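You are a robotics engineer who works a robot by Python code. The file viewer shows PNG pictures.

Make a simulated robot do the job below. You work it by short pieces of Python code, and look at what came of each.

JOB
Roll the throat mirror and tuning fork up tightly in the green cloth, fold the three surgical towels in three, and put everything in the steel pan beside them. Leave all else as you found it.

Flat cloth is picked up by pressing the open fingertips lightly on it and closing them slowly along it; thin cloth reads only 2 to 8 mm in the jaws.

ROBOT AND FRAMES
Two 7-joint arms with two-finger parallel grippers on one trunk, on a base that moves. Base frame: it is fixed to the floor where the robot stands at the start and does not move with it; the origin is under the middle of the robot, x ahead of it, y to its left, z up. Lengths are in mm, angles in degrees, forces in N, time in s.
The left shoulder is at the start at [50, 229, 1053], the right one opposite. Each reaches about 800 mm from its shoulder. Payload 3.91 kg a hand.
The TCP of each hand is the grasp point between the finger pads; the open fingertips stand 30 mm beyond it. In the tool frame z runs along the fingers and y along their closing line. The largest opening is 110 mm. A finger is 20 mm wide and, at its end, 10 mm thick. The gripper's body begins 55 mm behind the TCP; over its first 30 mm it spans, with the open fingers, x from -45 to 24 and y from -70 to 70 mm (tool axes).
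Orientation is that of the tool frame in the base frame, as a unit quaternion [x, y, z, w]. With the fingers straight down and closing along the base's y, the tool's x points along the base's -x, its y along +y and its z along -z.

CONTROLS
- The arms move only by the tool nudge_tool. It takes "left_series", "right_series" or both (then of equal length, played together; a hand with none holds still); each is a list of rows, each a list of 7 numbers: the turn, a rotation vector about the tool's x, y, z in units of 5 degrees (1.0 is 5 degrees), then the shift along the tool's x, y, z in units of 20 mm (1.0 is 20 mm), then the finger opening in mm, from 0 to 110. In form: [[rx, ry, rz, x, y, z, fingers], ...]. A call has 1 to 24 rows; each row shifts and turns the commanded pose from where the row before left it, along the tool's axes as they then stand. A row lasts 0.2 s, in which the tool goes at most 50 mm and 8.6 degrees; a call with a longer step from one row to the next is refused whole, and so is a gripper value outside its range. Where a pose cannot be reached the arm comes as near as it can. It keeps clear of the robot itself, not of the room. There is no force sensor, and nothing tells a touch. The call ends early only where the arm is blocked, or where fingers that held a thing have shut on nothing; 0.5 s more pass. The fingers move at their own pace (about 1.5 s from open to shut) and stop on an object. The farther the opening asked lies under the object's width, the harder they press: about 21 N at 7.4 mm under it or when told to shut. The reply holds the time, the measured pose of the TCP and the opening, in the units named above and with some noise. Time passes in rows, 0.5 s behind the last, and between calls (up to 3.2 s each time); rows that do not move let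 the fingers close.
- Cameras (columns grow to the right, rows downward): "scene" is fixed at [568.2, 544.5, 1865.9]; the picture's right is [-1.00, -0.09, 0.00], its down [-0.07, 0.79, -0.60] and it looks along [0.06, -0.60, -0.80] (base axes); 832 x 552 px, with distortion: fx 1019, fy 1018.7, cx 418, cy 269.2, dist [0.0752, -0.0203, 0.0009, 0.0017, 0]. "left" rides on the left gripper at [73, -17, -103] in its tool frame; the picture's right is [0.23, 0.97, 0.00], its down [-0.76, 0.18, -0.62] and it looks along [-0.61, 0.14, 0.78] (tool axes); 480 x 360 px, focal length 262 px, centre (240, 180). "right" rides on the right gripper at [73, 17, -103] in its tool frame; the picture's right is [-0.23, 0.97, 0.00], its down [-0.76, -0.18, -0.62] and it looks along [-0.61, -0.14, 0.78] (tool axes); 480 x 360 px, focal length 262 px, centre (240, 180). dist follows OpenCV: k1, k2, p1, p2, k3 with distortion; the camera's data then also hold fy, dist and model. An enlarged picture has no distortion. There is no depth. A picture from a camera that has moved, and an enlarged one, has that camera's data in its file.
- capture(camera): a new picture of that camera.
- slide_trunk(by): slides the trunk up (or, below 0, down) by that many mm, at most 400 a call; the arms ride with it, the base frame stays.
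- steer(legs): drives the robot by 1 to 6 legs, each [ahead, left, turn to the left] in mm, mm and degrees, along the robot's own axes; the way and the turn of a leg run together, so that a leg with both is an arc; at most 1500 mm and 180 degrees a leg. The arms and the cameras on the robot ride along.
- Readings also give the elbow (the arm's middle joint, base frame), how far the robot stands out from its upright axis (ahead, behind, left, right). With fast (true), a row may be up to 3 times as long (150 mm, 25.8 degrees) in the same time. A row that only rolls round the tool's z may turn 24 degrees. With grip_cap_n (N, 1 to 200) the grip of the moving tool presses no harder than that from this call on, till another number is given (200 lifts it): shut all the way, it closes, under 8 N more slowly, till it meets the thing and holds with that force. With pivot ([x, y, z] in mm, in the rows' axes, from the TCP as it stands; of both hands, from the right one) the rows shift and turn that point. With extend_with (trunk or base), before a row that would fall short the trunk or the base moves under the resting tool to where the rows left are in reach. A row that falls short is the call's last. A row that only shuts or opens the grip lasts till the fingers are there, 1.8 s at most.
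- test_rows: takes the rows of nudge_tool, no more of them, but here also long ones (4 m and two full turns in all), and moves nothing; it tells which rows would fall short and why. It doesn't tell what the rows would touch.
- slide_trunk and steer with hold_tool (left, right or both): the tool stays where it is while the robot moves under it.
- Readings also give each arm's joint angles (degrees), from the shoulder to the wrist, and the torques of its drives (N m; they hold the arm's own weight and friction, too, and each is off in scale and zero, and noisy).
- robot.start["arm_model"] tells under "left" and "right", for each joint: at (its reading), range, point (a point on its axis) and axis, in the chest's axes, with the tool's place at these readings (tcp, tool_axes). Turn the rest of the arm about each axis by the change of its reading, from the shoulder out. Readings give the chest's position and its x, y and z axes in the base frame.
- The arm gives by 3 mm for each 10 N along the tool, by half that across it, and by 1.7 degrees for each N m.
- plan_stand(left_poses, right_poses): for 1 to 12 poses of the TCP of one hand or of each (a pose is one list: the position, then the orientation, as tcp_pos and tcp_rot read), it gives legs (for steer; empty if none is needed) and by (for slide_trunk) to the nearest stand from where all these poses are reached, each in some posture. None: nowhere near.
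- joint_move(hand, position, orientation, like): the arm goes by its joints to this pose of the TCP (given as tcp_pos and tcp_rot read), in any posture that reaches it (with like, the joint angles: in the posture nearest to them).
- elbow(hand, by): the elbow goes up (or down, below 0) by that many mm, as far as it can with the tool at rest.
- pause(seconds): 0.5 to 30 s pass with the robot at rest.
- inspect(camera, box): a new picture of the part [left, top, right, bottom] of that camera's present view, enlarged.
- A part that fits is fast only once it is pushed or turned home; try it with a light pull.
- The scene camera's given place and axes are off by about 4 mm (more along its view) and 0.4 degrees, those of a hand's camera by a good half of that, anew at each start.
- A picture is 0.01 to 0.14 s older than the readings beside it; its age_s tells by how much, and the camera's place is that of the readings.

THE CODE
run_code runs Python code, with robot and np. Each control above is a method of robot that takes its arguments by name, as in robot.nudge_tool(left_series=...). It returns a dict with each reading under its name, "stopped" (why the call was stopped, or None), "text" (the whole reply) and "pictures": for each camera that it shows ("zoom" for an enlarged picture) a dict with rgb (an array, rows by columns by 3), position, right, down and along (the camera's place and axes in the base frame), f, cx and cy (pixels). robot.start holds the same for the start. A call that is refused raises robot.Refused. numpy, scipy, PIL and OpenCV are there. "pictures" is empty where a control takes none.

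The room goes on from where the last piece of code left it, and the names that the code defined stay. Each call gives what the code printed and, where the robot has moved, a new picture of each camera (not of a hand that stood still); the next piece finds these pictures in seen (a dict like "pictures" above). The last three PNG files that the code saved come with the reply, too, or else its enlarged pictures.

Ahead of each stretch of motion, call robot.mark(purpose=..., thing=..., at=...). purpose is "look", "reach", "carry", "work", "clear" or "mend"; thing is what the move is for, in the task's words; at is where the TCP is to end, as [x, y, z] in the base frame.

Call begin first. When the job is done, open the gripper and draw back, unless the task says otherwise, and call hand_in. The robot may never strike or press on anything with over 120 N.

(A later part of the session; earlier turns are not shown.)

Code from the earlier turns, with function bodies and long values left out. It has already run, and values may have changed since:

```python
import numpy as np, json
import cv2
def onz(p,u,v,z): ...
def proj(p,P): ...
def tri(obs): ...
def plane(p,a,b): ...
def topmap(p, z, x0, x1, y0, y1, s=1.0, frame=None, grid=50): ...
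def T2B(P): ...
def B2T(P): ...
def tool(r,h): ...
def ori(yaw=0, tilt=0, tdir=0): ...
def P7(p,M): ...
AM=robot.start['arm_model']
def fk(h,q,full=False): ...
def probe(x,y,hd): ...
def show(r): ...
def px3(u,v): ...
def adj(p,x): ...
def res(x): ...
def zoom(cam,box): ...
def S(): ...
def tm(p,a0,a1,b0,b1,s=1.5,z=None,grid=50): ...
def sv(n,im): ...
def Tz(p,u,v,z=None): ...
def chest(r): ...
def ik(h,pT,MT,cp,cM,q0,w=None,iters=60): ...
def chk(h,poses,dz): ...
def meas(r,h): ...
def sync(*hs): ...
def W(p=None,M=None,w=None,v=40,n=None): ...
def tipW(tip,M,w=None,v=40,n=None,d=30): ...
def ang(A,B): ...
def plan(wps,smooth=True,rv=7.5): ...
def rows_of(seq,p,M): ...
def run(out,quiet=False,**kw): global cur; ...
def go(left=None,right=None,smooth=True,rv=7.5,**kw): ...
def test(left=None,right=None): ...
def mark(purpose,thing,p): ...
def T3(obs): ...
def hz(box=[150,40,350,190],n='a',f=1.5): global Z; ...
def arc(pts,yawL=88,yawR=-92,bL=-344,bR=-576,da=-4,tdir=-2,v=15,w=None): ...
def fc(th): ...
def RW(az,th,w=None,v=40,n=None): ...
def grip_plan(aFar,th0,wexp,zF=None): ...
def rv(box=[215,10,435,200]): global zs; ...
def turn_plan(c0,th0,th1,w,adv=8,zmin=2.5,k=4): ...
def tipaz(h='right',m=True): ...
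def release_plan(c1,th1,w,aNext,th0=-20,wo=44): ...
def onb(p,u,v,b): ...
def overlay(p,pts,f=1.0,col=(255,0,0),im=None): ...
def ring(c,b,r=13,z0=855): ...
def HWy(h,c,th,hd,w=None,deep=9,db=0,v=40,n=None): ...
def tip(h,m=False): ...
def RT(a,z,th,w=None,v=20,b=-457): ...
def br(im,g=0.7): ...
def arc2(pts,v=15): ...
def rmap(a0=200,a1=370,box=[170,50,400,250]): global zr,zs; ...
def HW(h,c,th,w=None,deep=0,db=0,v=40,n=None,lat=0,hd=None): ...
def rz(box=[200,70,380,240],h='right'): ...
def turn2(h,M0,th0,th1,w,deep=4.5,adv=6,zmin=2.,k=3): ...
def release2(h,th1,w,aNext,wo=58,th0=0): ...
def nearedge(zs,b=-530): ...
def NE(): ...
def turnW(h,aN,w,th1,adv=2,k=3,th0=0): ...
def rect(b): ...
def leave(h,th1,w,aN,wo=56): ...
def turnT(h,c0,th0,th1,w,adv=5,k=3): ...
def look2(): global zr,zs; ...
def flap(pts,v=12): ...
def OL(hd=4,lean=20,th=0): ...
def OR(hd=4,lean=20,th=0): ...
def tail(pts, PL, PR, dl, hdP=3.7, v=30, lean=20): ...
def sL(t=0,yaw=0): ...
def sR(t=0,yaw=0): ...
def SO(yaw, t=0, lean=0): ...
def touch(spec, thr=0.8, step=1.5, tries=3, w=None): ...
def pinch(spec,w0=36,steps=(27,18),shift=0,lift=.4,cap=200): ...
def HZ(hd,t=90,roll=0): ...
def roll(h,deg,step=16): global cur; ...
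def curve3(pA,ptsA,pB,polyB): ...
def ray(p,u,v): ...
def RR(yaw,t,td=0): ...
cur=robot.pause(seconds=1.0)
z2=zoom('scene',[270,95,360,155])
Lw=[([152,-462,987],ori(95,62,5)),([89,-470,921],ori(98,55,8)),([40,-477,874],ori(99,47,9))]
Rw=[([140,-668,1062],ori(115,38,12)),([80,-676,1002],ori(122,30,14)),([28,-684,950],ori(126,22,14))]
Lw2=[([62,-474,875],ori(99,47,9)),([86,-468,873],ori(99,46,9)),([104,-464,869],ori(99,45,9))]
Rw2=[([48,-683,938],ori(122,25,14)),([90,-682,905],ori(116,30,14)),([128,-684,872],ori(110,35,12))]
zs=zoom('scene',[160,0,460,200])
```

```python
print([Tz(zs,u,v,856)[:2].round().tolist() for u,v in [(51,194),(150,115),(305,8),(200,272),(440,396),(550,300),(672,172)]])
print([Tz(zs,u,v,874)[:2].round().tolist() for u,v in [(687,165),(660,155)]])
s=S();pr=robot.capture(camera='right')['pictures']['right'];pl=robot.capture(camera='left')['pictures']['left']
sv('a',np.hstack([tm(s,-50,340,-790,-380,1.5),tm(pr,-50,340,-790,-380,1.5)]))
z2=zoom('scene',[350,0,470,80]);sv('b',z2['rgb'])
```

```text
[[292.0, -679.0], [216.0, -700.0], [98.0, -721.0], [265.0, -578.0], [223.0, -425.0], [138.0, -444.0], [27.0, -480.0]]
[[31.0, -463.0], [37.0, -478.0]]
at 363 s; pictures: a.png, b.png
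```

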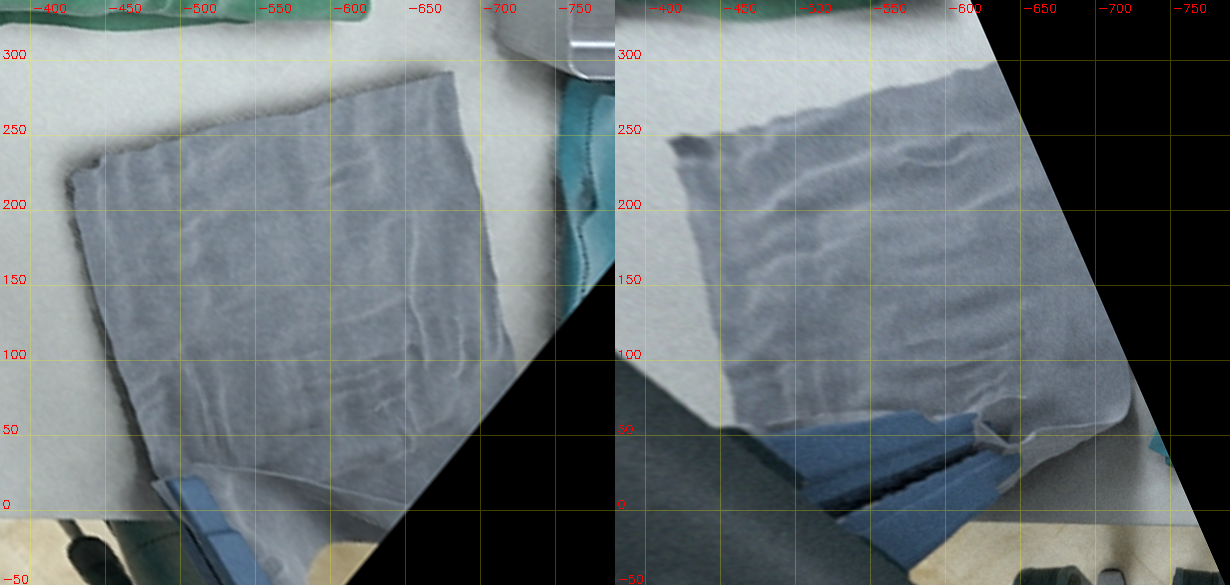

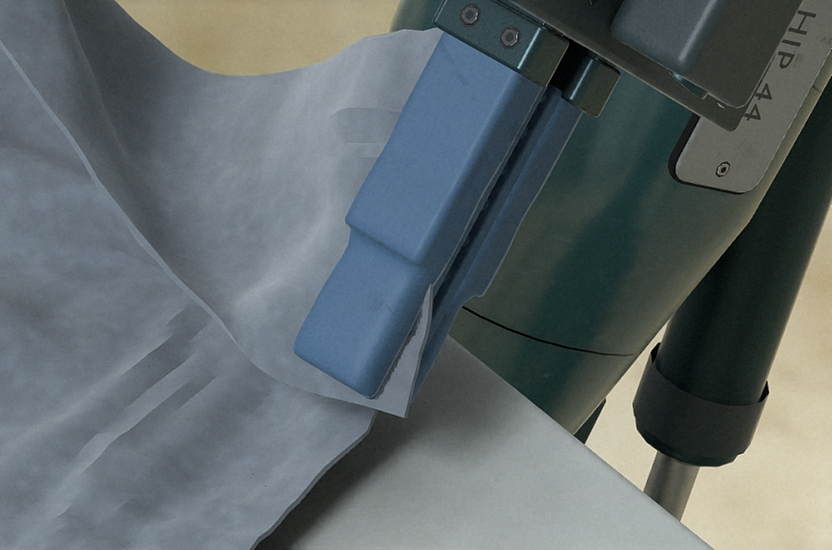

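```python
Lw2=[([62,-476,875],ori(96,47,6)),([88,-473,873],ori(91,46,1)),([109,-471,869],ori(87,45,-3))]
Rw2=[([62,-686,940],ori(122,25,14)),([112,-690,906],ori(116,30,14)),([152,-693,871],ori(112,36,14))]
mark('work','grey surgical towel',np.array(Lw2[-1][0])-30*Lw2[-1][1][:,2])
go(left=[tipW(*x,v=18) for x in Lw2],right=[tipW(*x,v=18) for x in Rw2])
zs=zoom('scene',[160,0,460,200]);sv('a',zs['rgb'])
```

```text
t 365.7 left [  87.1 -471.1  890.2] err [-0.7 -1.2 -0. ] 0.3 w 2.1 q [93, 46, -128, 135, -163, 73, 20] tq [10.64, -1.48, 4.51, 1.67, -0.59, 0.09, 0.15]
t 365.7 right [ 134.5 -697.6  895. ] err [-0.4 -0.4 -0.3] 0.3 w 2.7 q [79, 32, -101, 117, -142, 71, 164] tq [12.12, 0.66, 5.17, 1.56, -0.69, 0.17, 0.04]
at 366 s; pictures: scene, right, left, a.png
```

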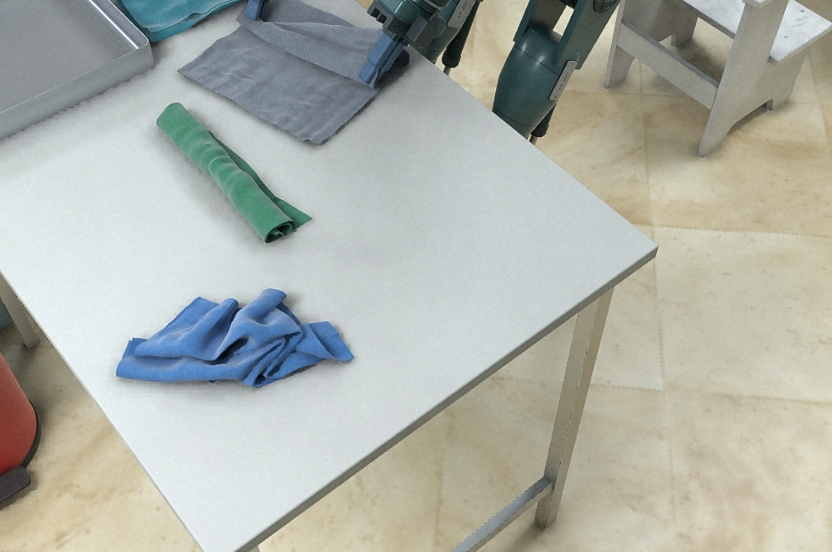

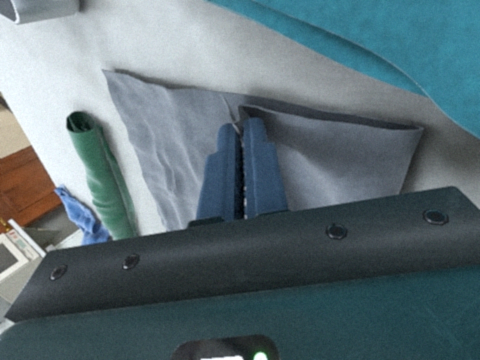

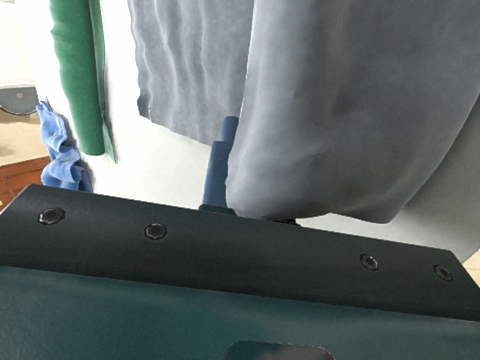

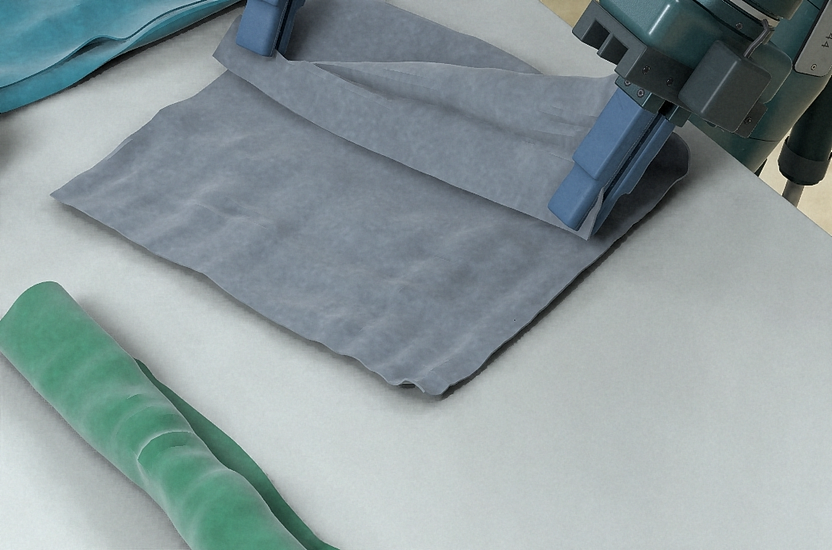

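```python
print('edge',[Tz(zs,u,v,868)[:2].round().tolist() for u,v in [(213,56),(290,110),(400,158),(588,238)]])
print('fold',[Tz(zs,u,v,862)[:2].round().tolist() for u,v in [(390,2),(540,70),(688,150)]])
pr=robot.capture(camera='right')['pictures']['right'];pl=robot.capture(camera='left')['pictures']['left']
print('r',[Tz(pr,u,v,859)[:2].round().tolist() for u,v in [(104,70),(424,128),(403,190)]])
print('l',[Tz(pl,u,v,859)[:2].round().tolist() for u,v in [(139,113),(388,222),(440,170),(478,110)]])
z2=zoom('scene',[205,0,325,80]);sv('a',z2['rgb'])
zr=zoom('right',[170,60,310,165]);sv('b',cv2.resize(zr['rgb'],None,fx=2,fy=2,interpolation=cv2.INTER_CUBIC))
```

```text
edge [[169.0, -706.0], [163.0, -641.0], [140.0, -571.0], [102.0, -457.0]]
fold [[62.0, -688.0], [34.0, -586.0], [14.0, -482.0]]
r [[299.0, -675.0], [75.0, -732.0], [66.0, -701.0]]
l [[243.0, -428.0], [24.0, -471.0], [20.0, -501.0], [22.0, -524.0]]
at 366 s; pictures: a.png, b.png
```

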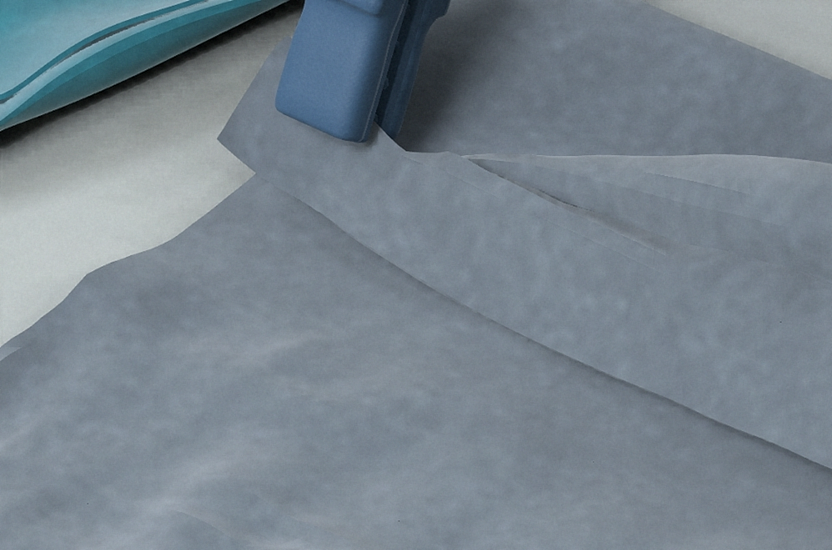

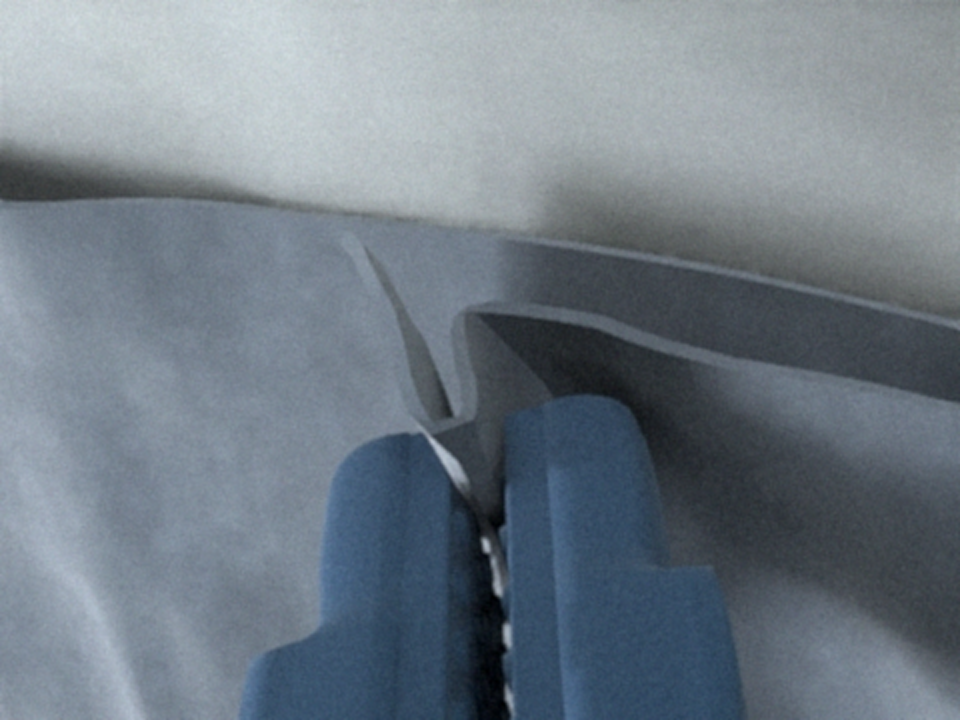

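```python
hd=14.5;n=np.array([np.cos(np.radians(hd)),np.sin(np.radians(hd)),0]);t=np.array([-n[1],n[0],0])
cL=np.array([210,-453,852.]);cR=np.array([264,-666,856.])
Lr=[tipW([105,-470,872],ori(87,45,-3),20,n=2),W(n=1),tipW([98,-425,876],ori(87,45,-3),20,v=18),tipW([150,-425,935],ori(97,22,0),38),tipW(cL+[0,0,32],OL(hd,10),38)]
Rr=[tipW([147,-695,868],ori(112,34,14),26,n=2),W(n=1),tipW([140,-700,905],ori(126,28,14),26,v=18),tipW([205,-690,945],ori(205,8,14),38),tipW(cR+[0,0,32],OR(hd,10),38)]
test(Lr+[tipW(cL,OL(hd,10)),tipW(cL-110*n+[0,0,65],OL(hd,10,10)),tipW(cL-195*n+[0,0,15],OL(hd,10,25))],Rr+[tipW(cR,OR(hd,10)),tipW(cR-110*n+[0,0,65],OR(hd,10,10)),tipW(cR-195*n+[0,0,15],OR(hd,10,25))])
```

```text
left hand would fall short: row 3 (row 3: joint 5 at its end (1 is at the shoulder); short by 20.0 mm and 0.0 degrees; another posture of the arm reaches the last pose; with extend_with the robot looks for a place from which the rows are in reach)
at 366 s; pictures: scene
```

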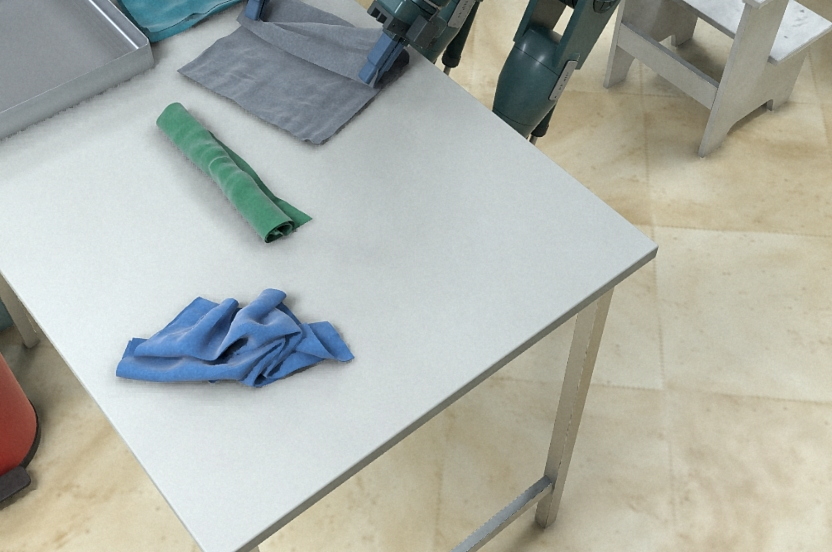

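```python
for M in [ori(87,38,-3),ori(87,32,-3),ori(80,40,-12),ori(85,36,-15),ori(95,36,5)]:
    test([tipW([105,-470,872],ori(87,44,-3),20,n=2),tipW([101,-450,874],M,20),tipW([98,-428,876],M,20,v=18),tipW([150,-425,935],ori(97,18,0),38),tipW(cL+[0,0,32],OL(hd,10),38),tipW(cL,OL(hd,10)),tipW(cL-110*n+[0,0,65],OL(hd,10,10)),tipW(cL-195*n+[0,0,15],OL(hd,10,15))])
print(cur['left_elbow'],B2T(cur['left_elbow']))
```

```text
every row is in reach
every row is in reach
every row is in reach
every row is in reach
every row is in reach
[442.1, -470.0, 1164.2] [ -45.18412332 -198.06060941 1164.2       ]
at 366 s; pictures: scene
```

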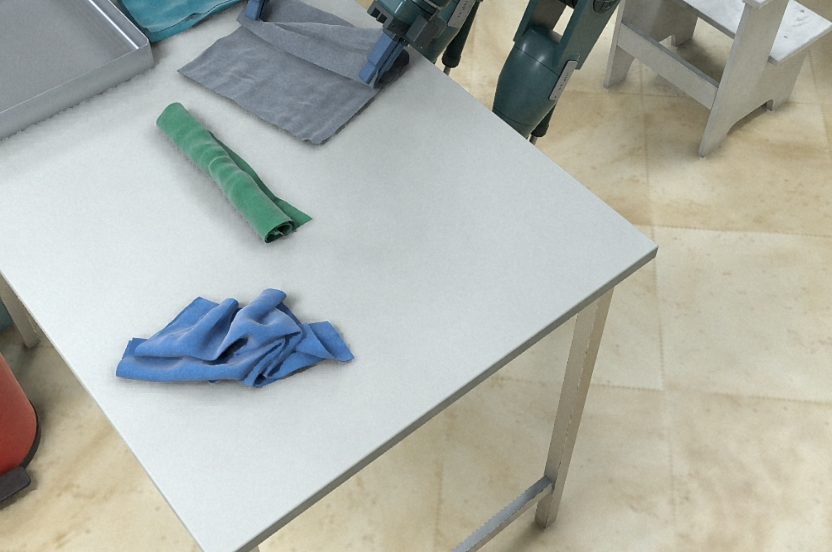

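```python
M=ori(84,40,-8)
mark('clear','grey surgical towel',[85,-424,900])
go(left=[tipW([105,-470,873],ori(87,44,-3),20,n=2),W(n=1),tipW([102,-450,875],M,20,v=14),tipW([102,-424,879],M,20,v=16)],
   right=[tipW([148,-695,869],ori(112,34,14),26,n=2),W(n=1),tipW([144,-699,884],ori(118,30,14),26,v=14),tipW([146,-700,908],ori(130,25,14),26,v=16)])
zs=zoom('scene',[160,0,460,200]);sv('a',zs['rgb'])
```

```text
t 367.7 left [  82.1 -422.5  902.3] err [-0.8 -1.2  0.3] 0.3 w 20.2 q [93, 64, -122, 137, -155, 61, 0] tq [8.9, -1.69, 4.95, 1.56, -0.65, -0.09, 0.19]
t 367.7 right [ 132.9 -703.4  935.6] err [-0.8 -0.4  0.4] 0.1 w 25.7 q [89, 32, -100, 114, -119, 73, 138] tq [11.51, -0.63, 5.01, 0.32, -0.7, -0.01, 0.12]
at 368 s; pictures: scene, right, left, a.png
```

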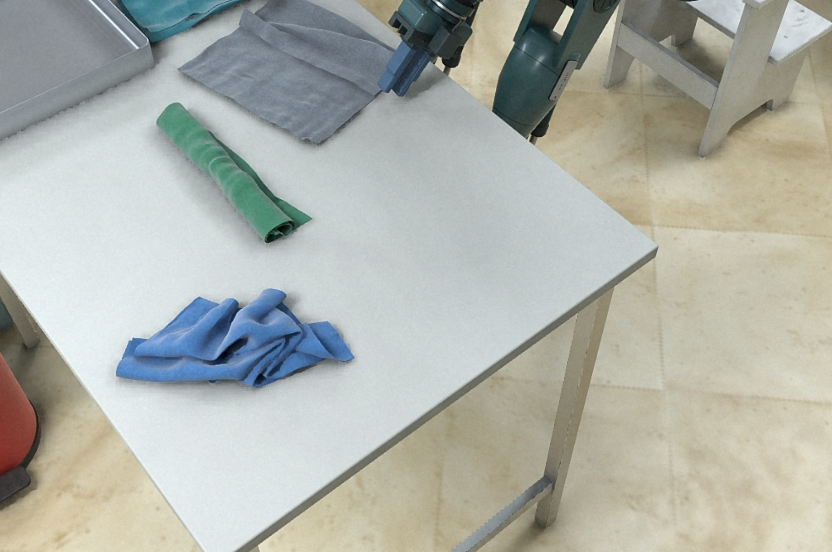

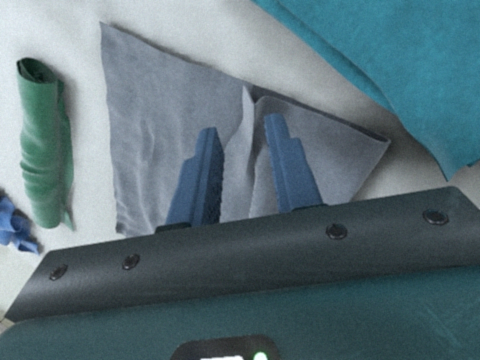

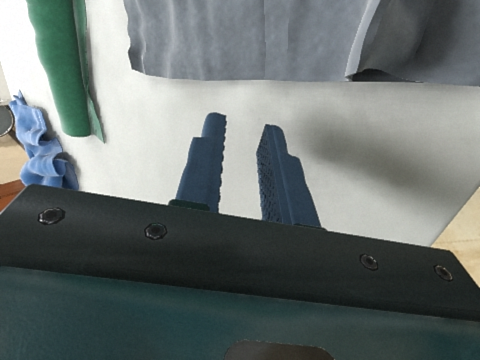

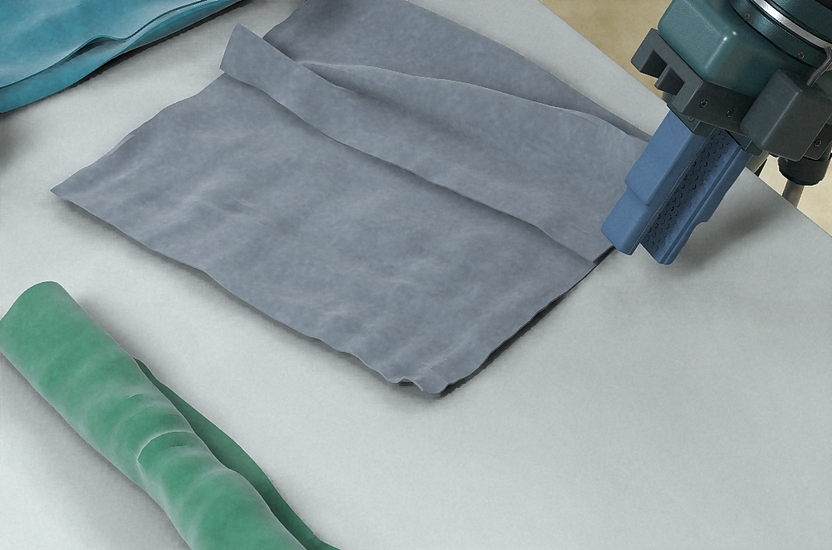

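```python
zl=zoom('left',[280,0,480,150]);zr=zoom('right',[200,40,420,205])
sv('a',np.hstack([cv2.resize(z['rgb'],None,fx=1.5,fy=1.5,interpolation=cv2.INTER_CUBIC) for z in (zl,zr)]))
pr=robot.capture(camera='right')['pictures']['right'];pl=robot.capture(camera='left')['pictures']['left'];s=S()
sv('b',np.hstack([tm(s,-30,330,-770,-400,1.3,z=857),tm(pr,-30,330,-770,-400,1.3,z=857),tm(pl,-30,330,-770,-400,1.3,z=857)]))
print(T3([(zs,440,396),(pl,133,69),(pr,117,233)]),T3([(zs,51,190),(pr,99,21)]),T3([(zs,598,265),(pl,345,78)]))
```

```text
(array([ 230.7, -426.7,  861.6]), array([7.7, 4.9, 3.7])) (array([ 294. , -678.9,  860.9]), array([2.2, 2.2])) (array([  78. , -468.3,  825.6]), array([8.3, 8.3]))
at 368 s; pictures: a.png, b.png
```

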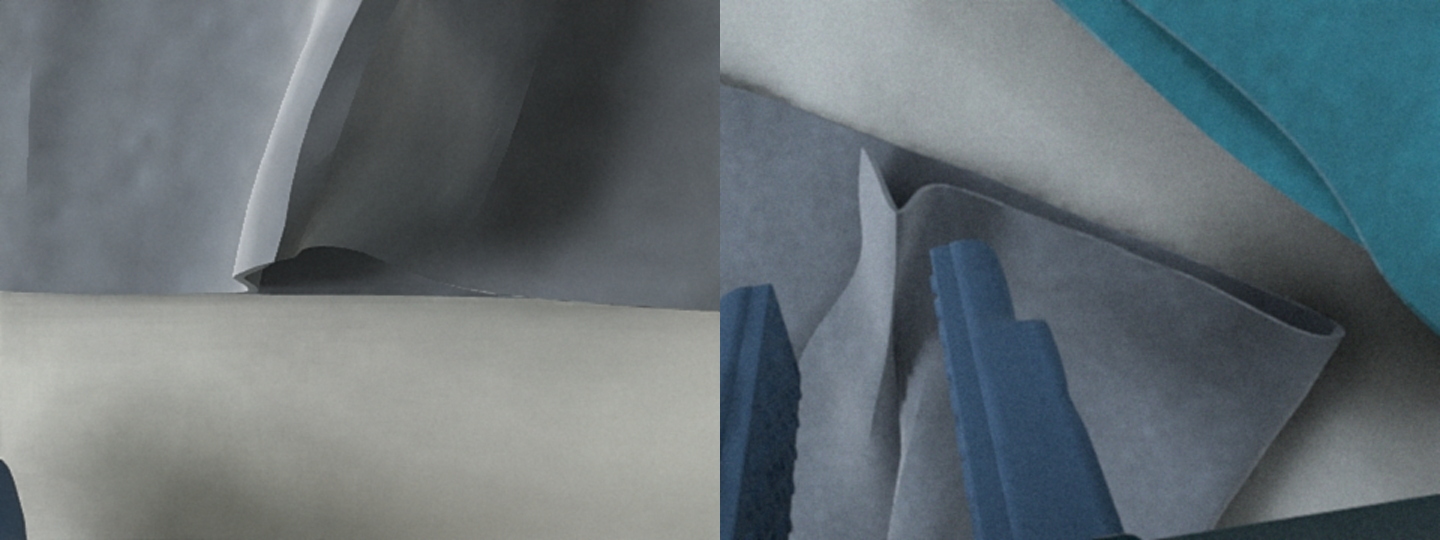

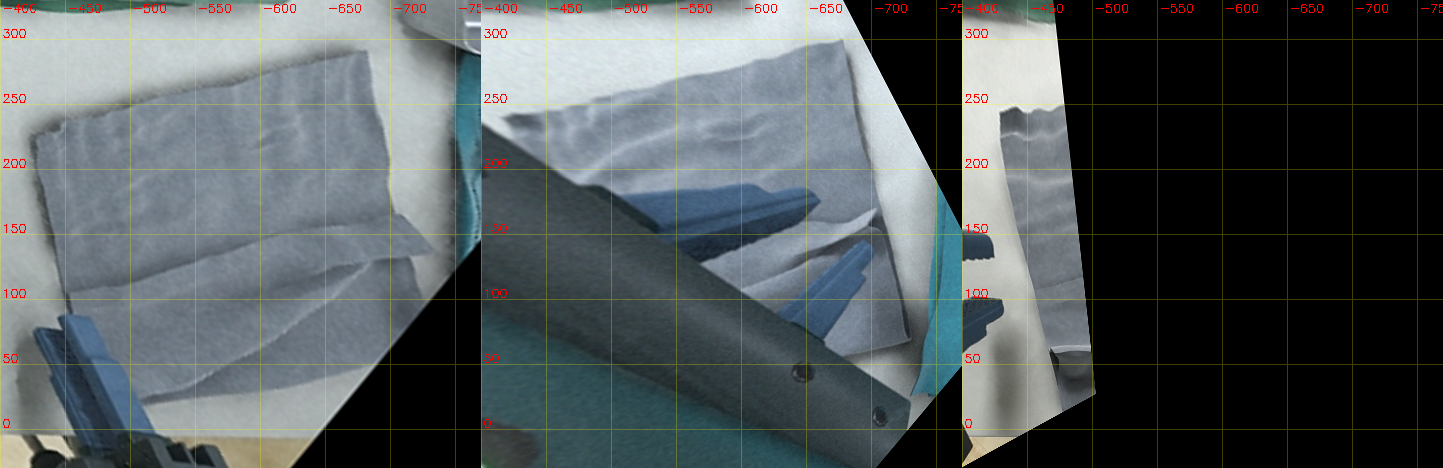

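```python
def U(u,l,z): return n*u+t*l+np.array([0,0,z])
ML=OL(hd,15);MR=ori(180+hd)
Ls=[tipW(U(-70,-465,900),ori(92,22,-20),20),tipW(U(-102,-508,882),ML,20),tipW(U(-98,-510,859.5),ML,20,v=12),tipW(U(-60,-510,859),ML,20,v=14),tipW(U(12,-510,859),ML,20,v=16),tipW(U(50,-496,890),OL(hd,12),38),tipW(U(88,-491,884),OL(hd,10),38)]
Rs=[tipW(U(-60,-690,905),ori(165,12,14),66),tipW(U(-92,-668,884),MR,66),tipW(U(-88,-666,861),MR,66,v=12),tipW(U(-50,-666,860.5),MR,66,v=14),tipW(U(20,-666,860.5),MR,66,v=16),tipW(U(55,-700,895),ori(225,4,104),38),tipW(U(88,-711,888),OR(hd,10),38)]
test(Ls,Rs)
print(U(88,-491,884),U(88,-711,888))
```

```text
every row is in reach
[ 208.13357434 -453.32705107  884.        ] [ 263.21717524 -666.31953195  888.        ]
at 368 s; pictures: scene
```

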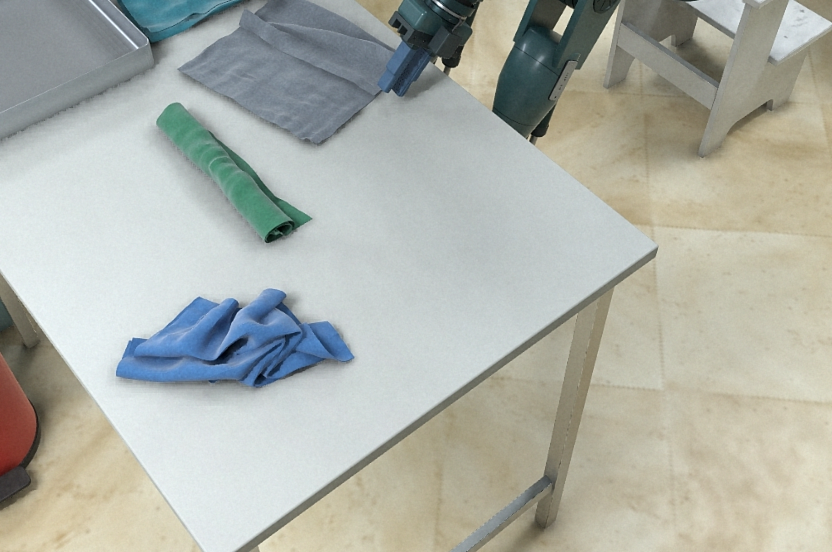

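```python
mark('work','grey surgical towel',U(12,-510,889))
go(left=Ls[:5],right=Rs[:5],rv=8.3)
mark('reach','grey surgical towel',U(88,-491,914))
go(left=Ls[5:],right=Rs[5:],rv=8.3)
zs=zoom('scene',[160,0,460,200]);sv('b',zs['rgb'])
hz([140,0,360,165])
```

```text
t 372.0 left [ 136.6 -484.4  888.2] err [-0.8 -1.1  0.2] 0.2 w 20.2 q [92, 45, -109, 103, -88, 58, -19] tq [12.99, -1.02, 6.27, 0.2, -0.04, -0.47, 0.17]
t 372.0 right [ 185.4 -640.2  891.2] err [-0.7 -0.4  0.7] 0.2 w 65.7 q [86, 8, -101, 70, -89, 78, 48] tq [14.63, -0.37, 4.62, 0.14, -0.34, 0.03, 0.13]
t 374.9 left [ 206.5 -449.6  913.2] err [-0.4 -1.3 -0.3] 0.4 w 38.1 q [93, 40, -106, 85, -80, 68, -33] tq [14.45, -1.6, 6.52, -0.74, 0.14, -0.22, 0.08]
t 374.9 right [ 264.2 -671.9  917.5] err [-0.3 -0.5 -0. ] 0.4 w 37.7 q [84, 6, -92, 46, -83, 80, -66] tq [16.24, -0.7, 3.73, 0.5, -0.04, 0.03, 0.12]
at 375 s; pictures: scene, right, left, b.png, a.png
```

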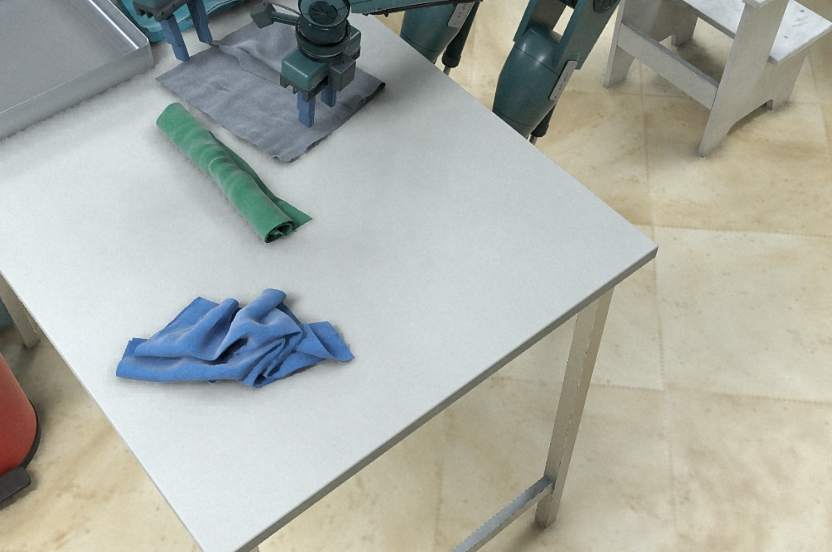

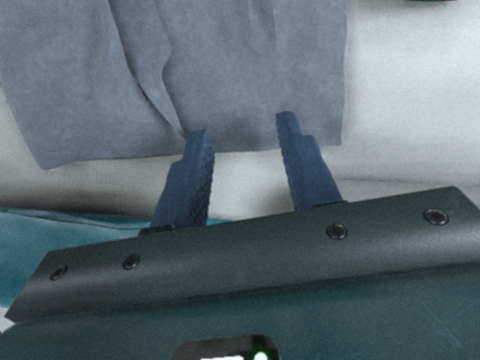

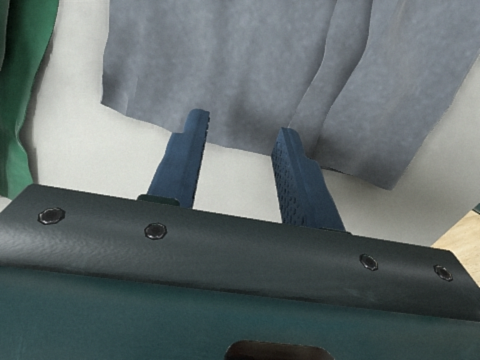

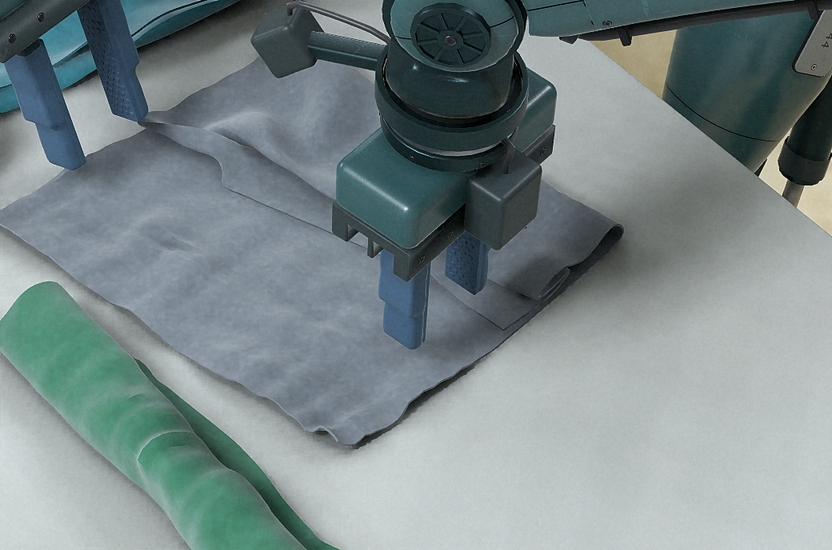

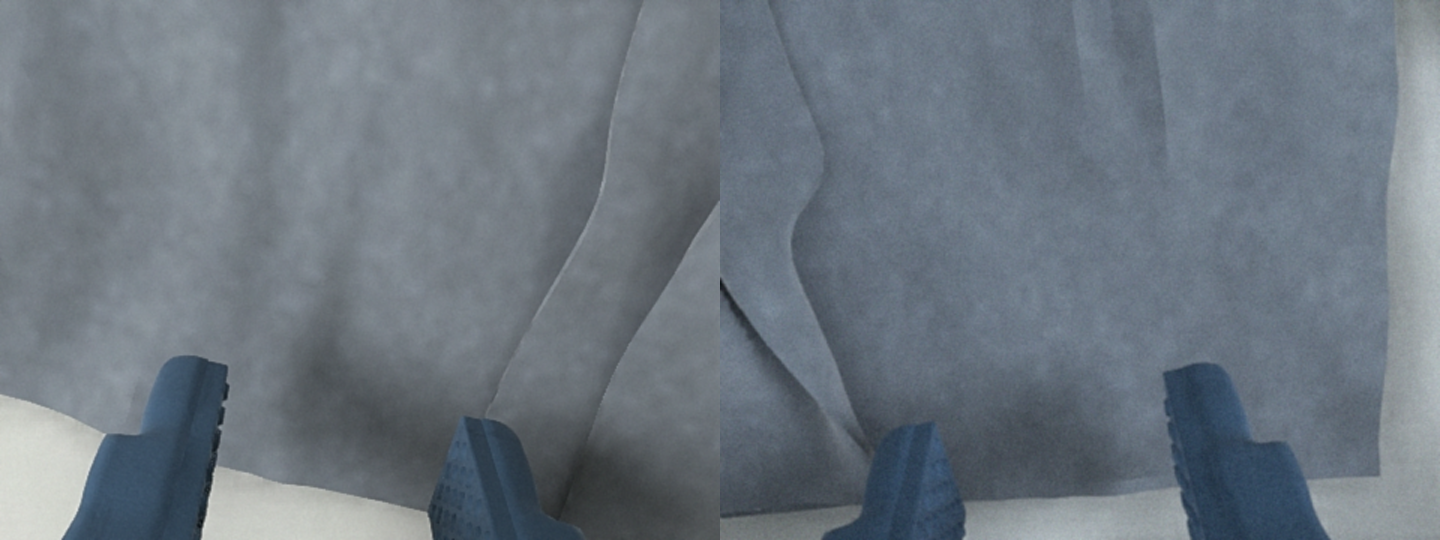

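```python
pr=robot.capture(camera='right')['pictures']['right'];pl=robot.capture(camera='left')['pictures']['left'];s=S()
sv('a',np.hstack([tm(s,20,360,-760,-380,1.3,z=858),tm(pl,20,360,-760,-380,1.3,z=858),tm(pr,20,360,-760,-380,1.3,z=858)]))
z2=zoom('scene',[320,65,400,130]);z3=zoom('scene',[195,15,295,95])
sv('b',np.hstack([z3['rgb'][:500],z2['rgb'][:500]]))
zr=zoom('right',[20,0,260,180]);zl=zoom('left',[240,0,480,200])
sv('c',np.hstack([cv2.resize(z['rgb'],(720,540),interpolation=cv2.INTER_CUBIC) for z in (zl,zr)]))
```

```text
at 375 s; pictures: a.png, b.png, c.png
```

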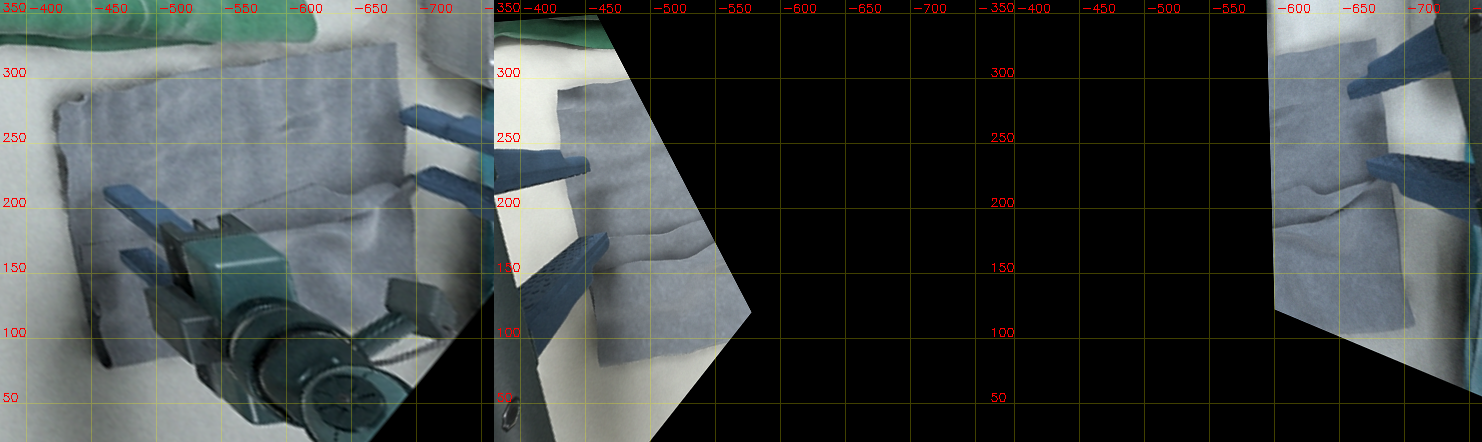

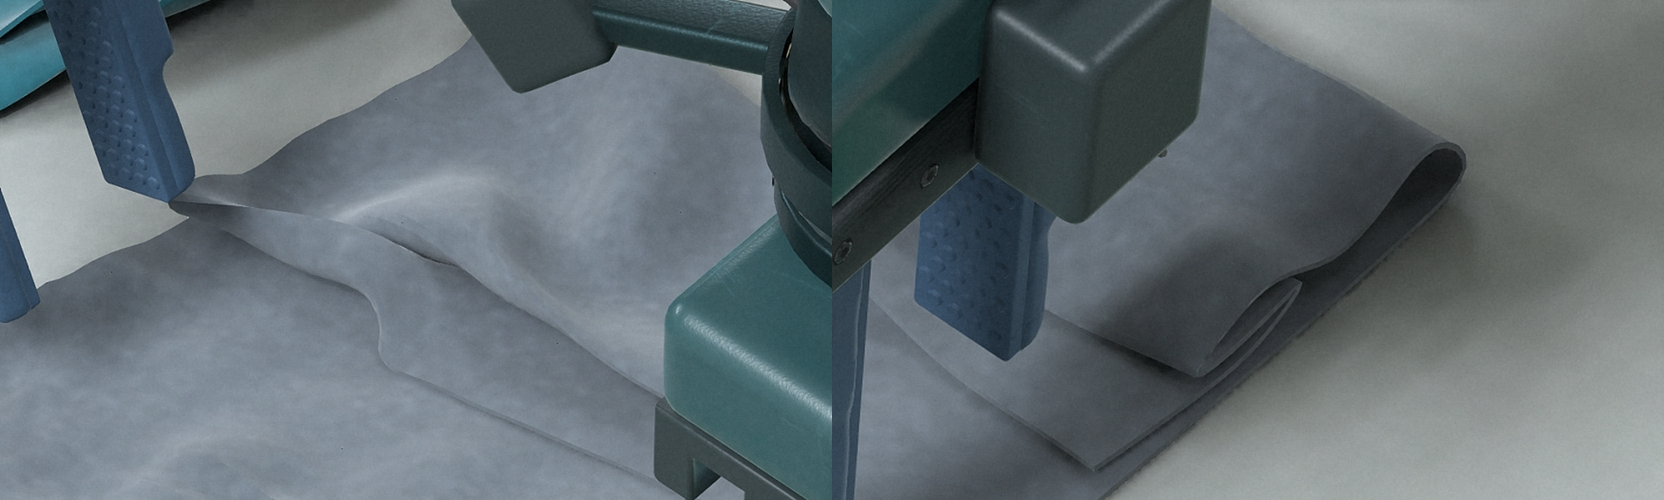

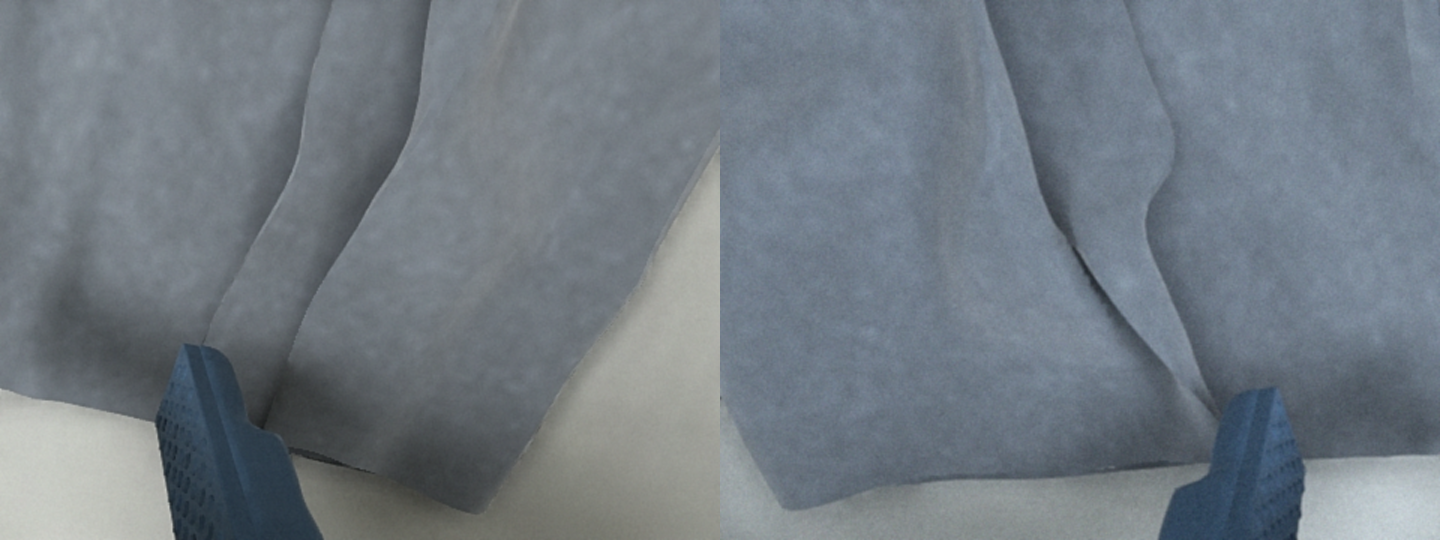

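```python
print(zl['rgb'].shape,zr['rgb'].shape)
def UL(p): return (round(float(p@n)),round(float(p@t)))
def pts(z,P,zz,W_=720,H_=540,off=0):
    h,w=z['rgb'].shape[:2];return [UL(Tz(z,(u-off)*w/W_,v*h/H_,zz)) for u,v in P]
print('L hem',pts(zl,[(330,5),(305,100),(297,170),(250,255),(203,340)],858))
print('L nose',pts(zl,[(430,5),(418,110),(360,220),(305,320),(265,425)],864))
print('L fold',pts(zl,[(715,135),(640,280),(560,400),(480,513)],862))
print('R hem',pts(zr,[(1128,5),(1170,120),(1172,175),(1147,220),(1180,320),(1215,405)],860,off=720))
print('R nose',pts(zr,[(988,5),(1020,120),(1045,205),(1100,290),(1170,370),(1210,415)],866,off=720))
print('R fold',pts(zr,[(722,400),(787,508)],863,off=720))
print('far L',[UL(Tz(pl,u,v,856)) for u,v in [(102,102),(105,50),(110,2),(165,128),(250,150),(390,189)]],'far R',[UL(Tz(pr,u,v,858)) for u,v in [(341,145),(345,70),(347,2),(250,152),(120,160)]])
print(UL(tip('left')),UL(tip('right')))
```

```text
(360, 480, 3) (360, 480, 3)
L hem [(50, -570), (49, -553), (46, -540), (50, -520), (54, -498)]
L nose [(33, -574), (27, -556), (30, -533), (34, -510), (34, -482)]
L fold [(-41, -567), (-43, -535), (-41, -503), (-37, -468)]
R hem [(56, -633), (57, -652), (54, -662), (46, -668), (46, -689), (47, -709)]
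R nose [(33, -628), (30, -646), (29, -661), (33, -679), (42, -698), (47, -709)]
R fold [(-64, -683), (-65, -712)]
far L [(174, -488), (172, -519), (169, -543), (135, -479), (75, -476), (-41, -466)] far R [(151, -739), (155, -691), (157, -656), (88, -732), (-7, -718)]
(88, -491) (88, -711)
at 375 s; pictures: none, as the robot has not moved
```

```python
h2=10;n2=np.array([np.cos(np.radians(h2)),np.sin(np.radians(h2)),0])
ML=OL(h2,17);MR=OR(h2,17)
spec={'left':[list(U(21,-499,857.5)),ML,n2],'right':[list(U(20,-650,861.5)),MR,n2]}
test([tipW(U(21,-499,880),ML,34),tipW(spec['left'][0],ML,34)],[tipW(U(20,-650,884),MR,34),tipW(spec['right'][0],MR,34)])
mark('mend','grey surgical towel',np.array(spec['left'][0])-30*ML[:,2])
go(left=[tipW(U(30,-498,880),ML,34,v=22)],right=[tipW(U(28,-655,885),MR,34,v=22)],quiet=True)
touch(spec,thr=1.0,w=34)
hz([140,20,360,185])
```

```text
every row is in reach
give {'left': np.float64(0.0), 'right': np.float64(0.7)} {'left': np.float64(857.5), 'right': np.float64(861.5)}
give {'left': np.float64(1.2), 'right': np.float64(0.2)} {'left': np.float64(856.0), 'right': np.float64(860.5)}
give {'left': np.float64(1.2), 'right': np.float64(0.5)} {'left': np.float64(856.0), 'right': np.float64(859.5)}
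give {'left': np.float64(1.1), 'right': np.float64(1.3)} {'left': np.float64(856.0), 'right': np.float64(858.5)}
at 379 s; pictures: scene, right, left, a.png
```

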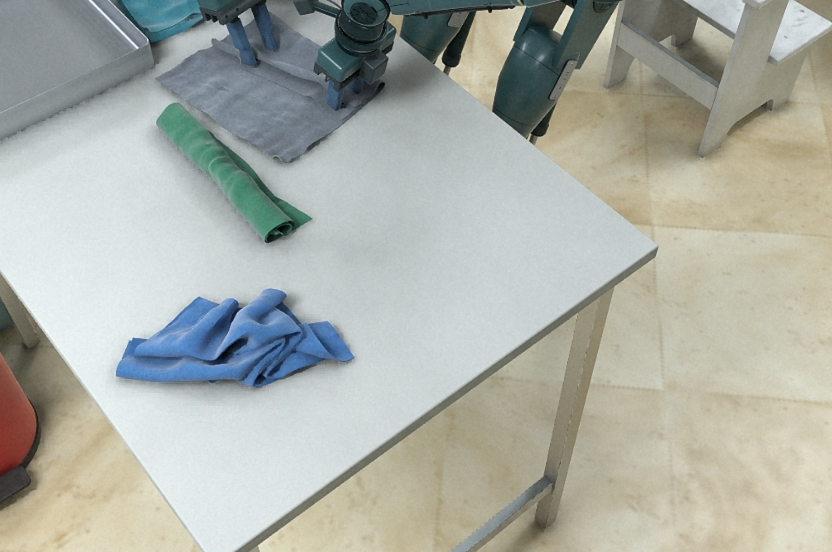

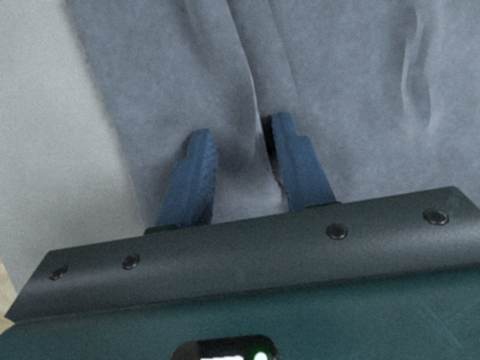

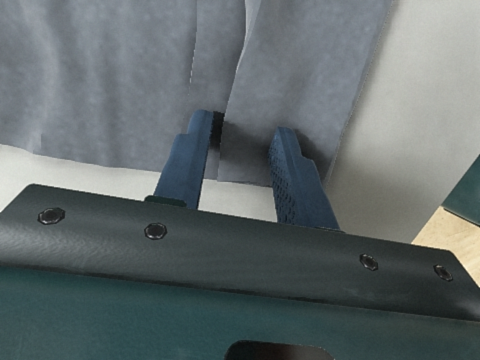

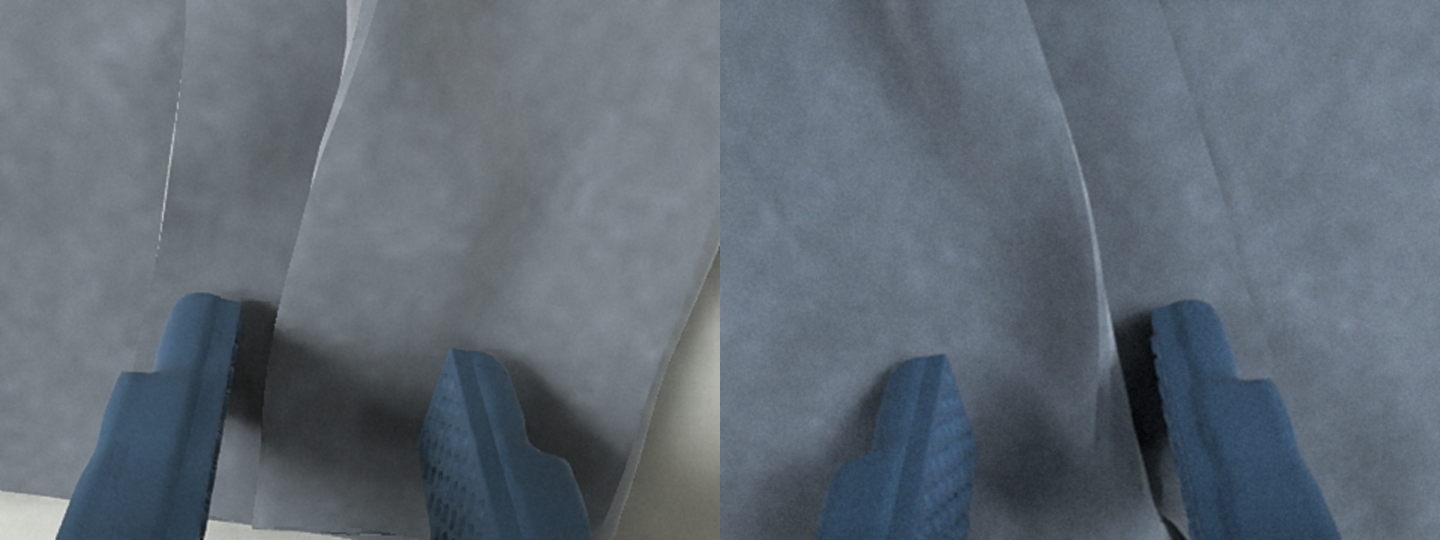

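```python
out={}
for h,dw in (('left',46),('right',38)):
    c,M,u=spec[h];c=np.array(c)-[0,0,.3]
    out[h]=[tipW(c-u*dw*k/8,M,34+dw*k/4,n=1) for k in (1,2,3,4)]+[W(n=1)]
mark('mend','grey surgical towel',out['left'][3]['p'])
go(**out)
pr=robot.capture(camera='right')['pictures']['right'];pl=robot.capture(camera='left')['pictures']['left']
sv('a',np.hstack([cv2.resize(x['rgb'],None,fx=1.5,fy=1.5,interpolation=cv2.INTER_CUBIC) for x in(pl,pr)]))
zs=zoom('scene',[150,0,410,172]);sv('b',zs['rgb'])
```

```text
t 380.2 left [ 120.6 -474.6  885.3] err [-0.5 -1.4  0.9] 0.3 w 79.8 q [90, 49, -109, 106, -88, 56, -25] tq [11.3, -0.9, 5.23, 0.24, 0.19, -0.22, 0.09]
t 380.2 right [ 164.  -636.8  888.1] err [-0.9 -0.6  1.2] 0.3 w 71.8 q [80, 18, -93, 80, -88, 69, -40] tq [13.02, -0.3, 4.25, 0.92, -0.11, 0.01, 0.08]
at 380 s; pictures: scene, right, left, a.png, b.png
```

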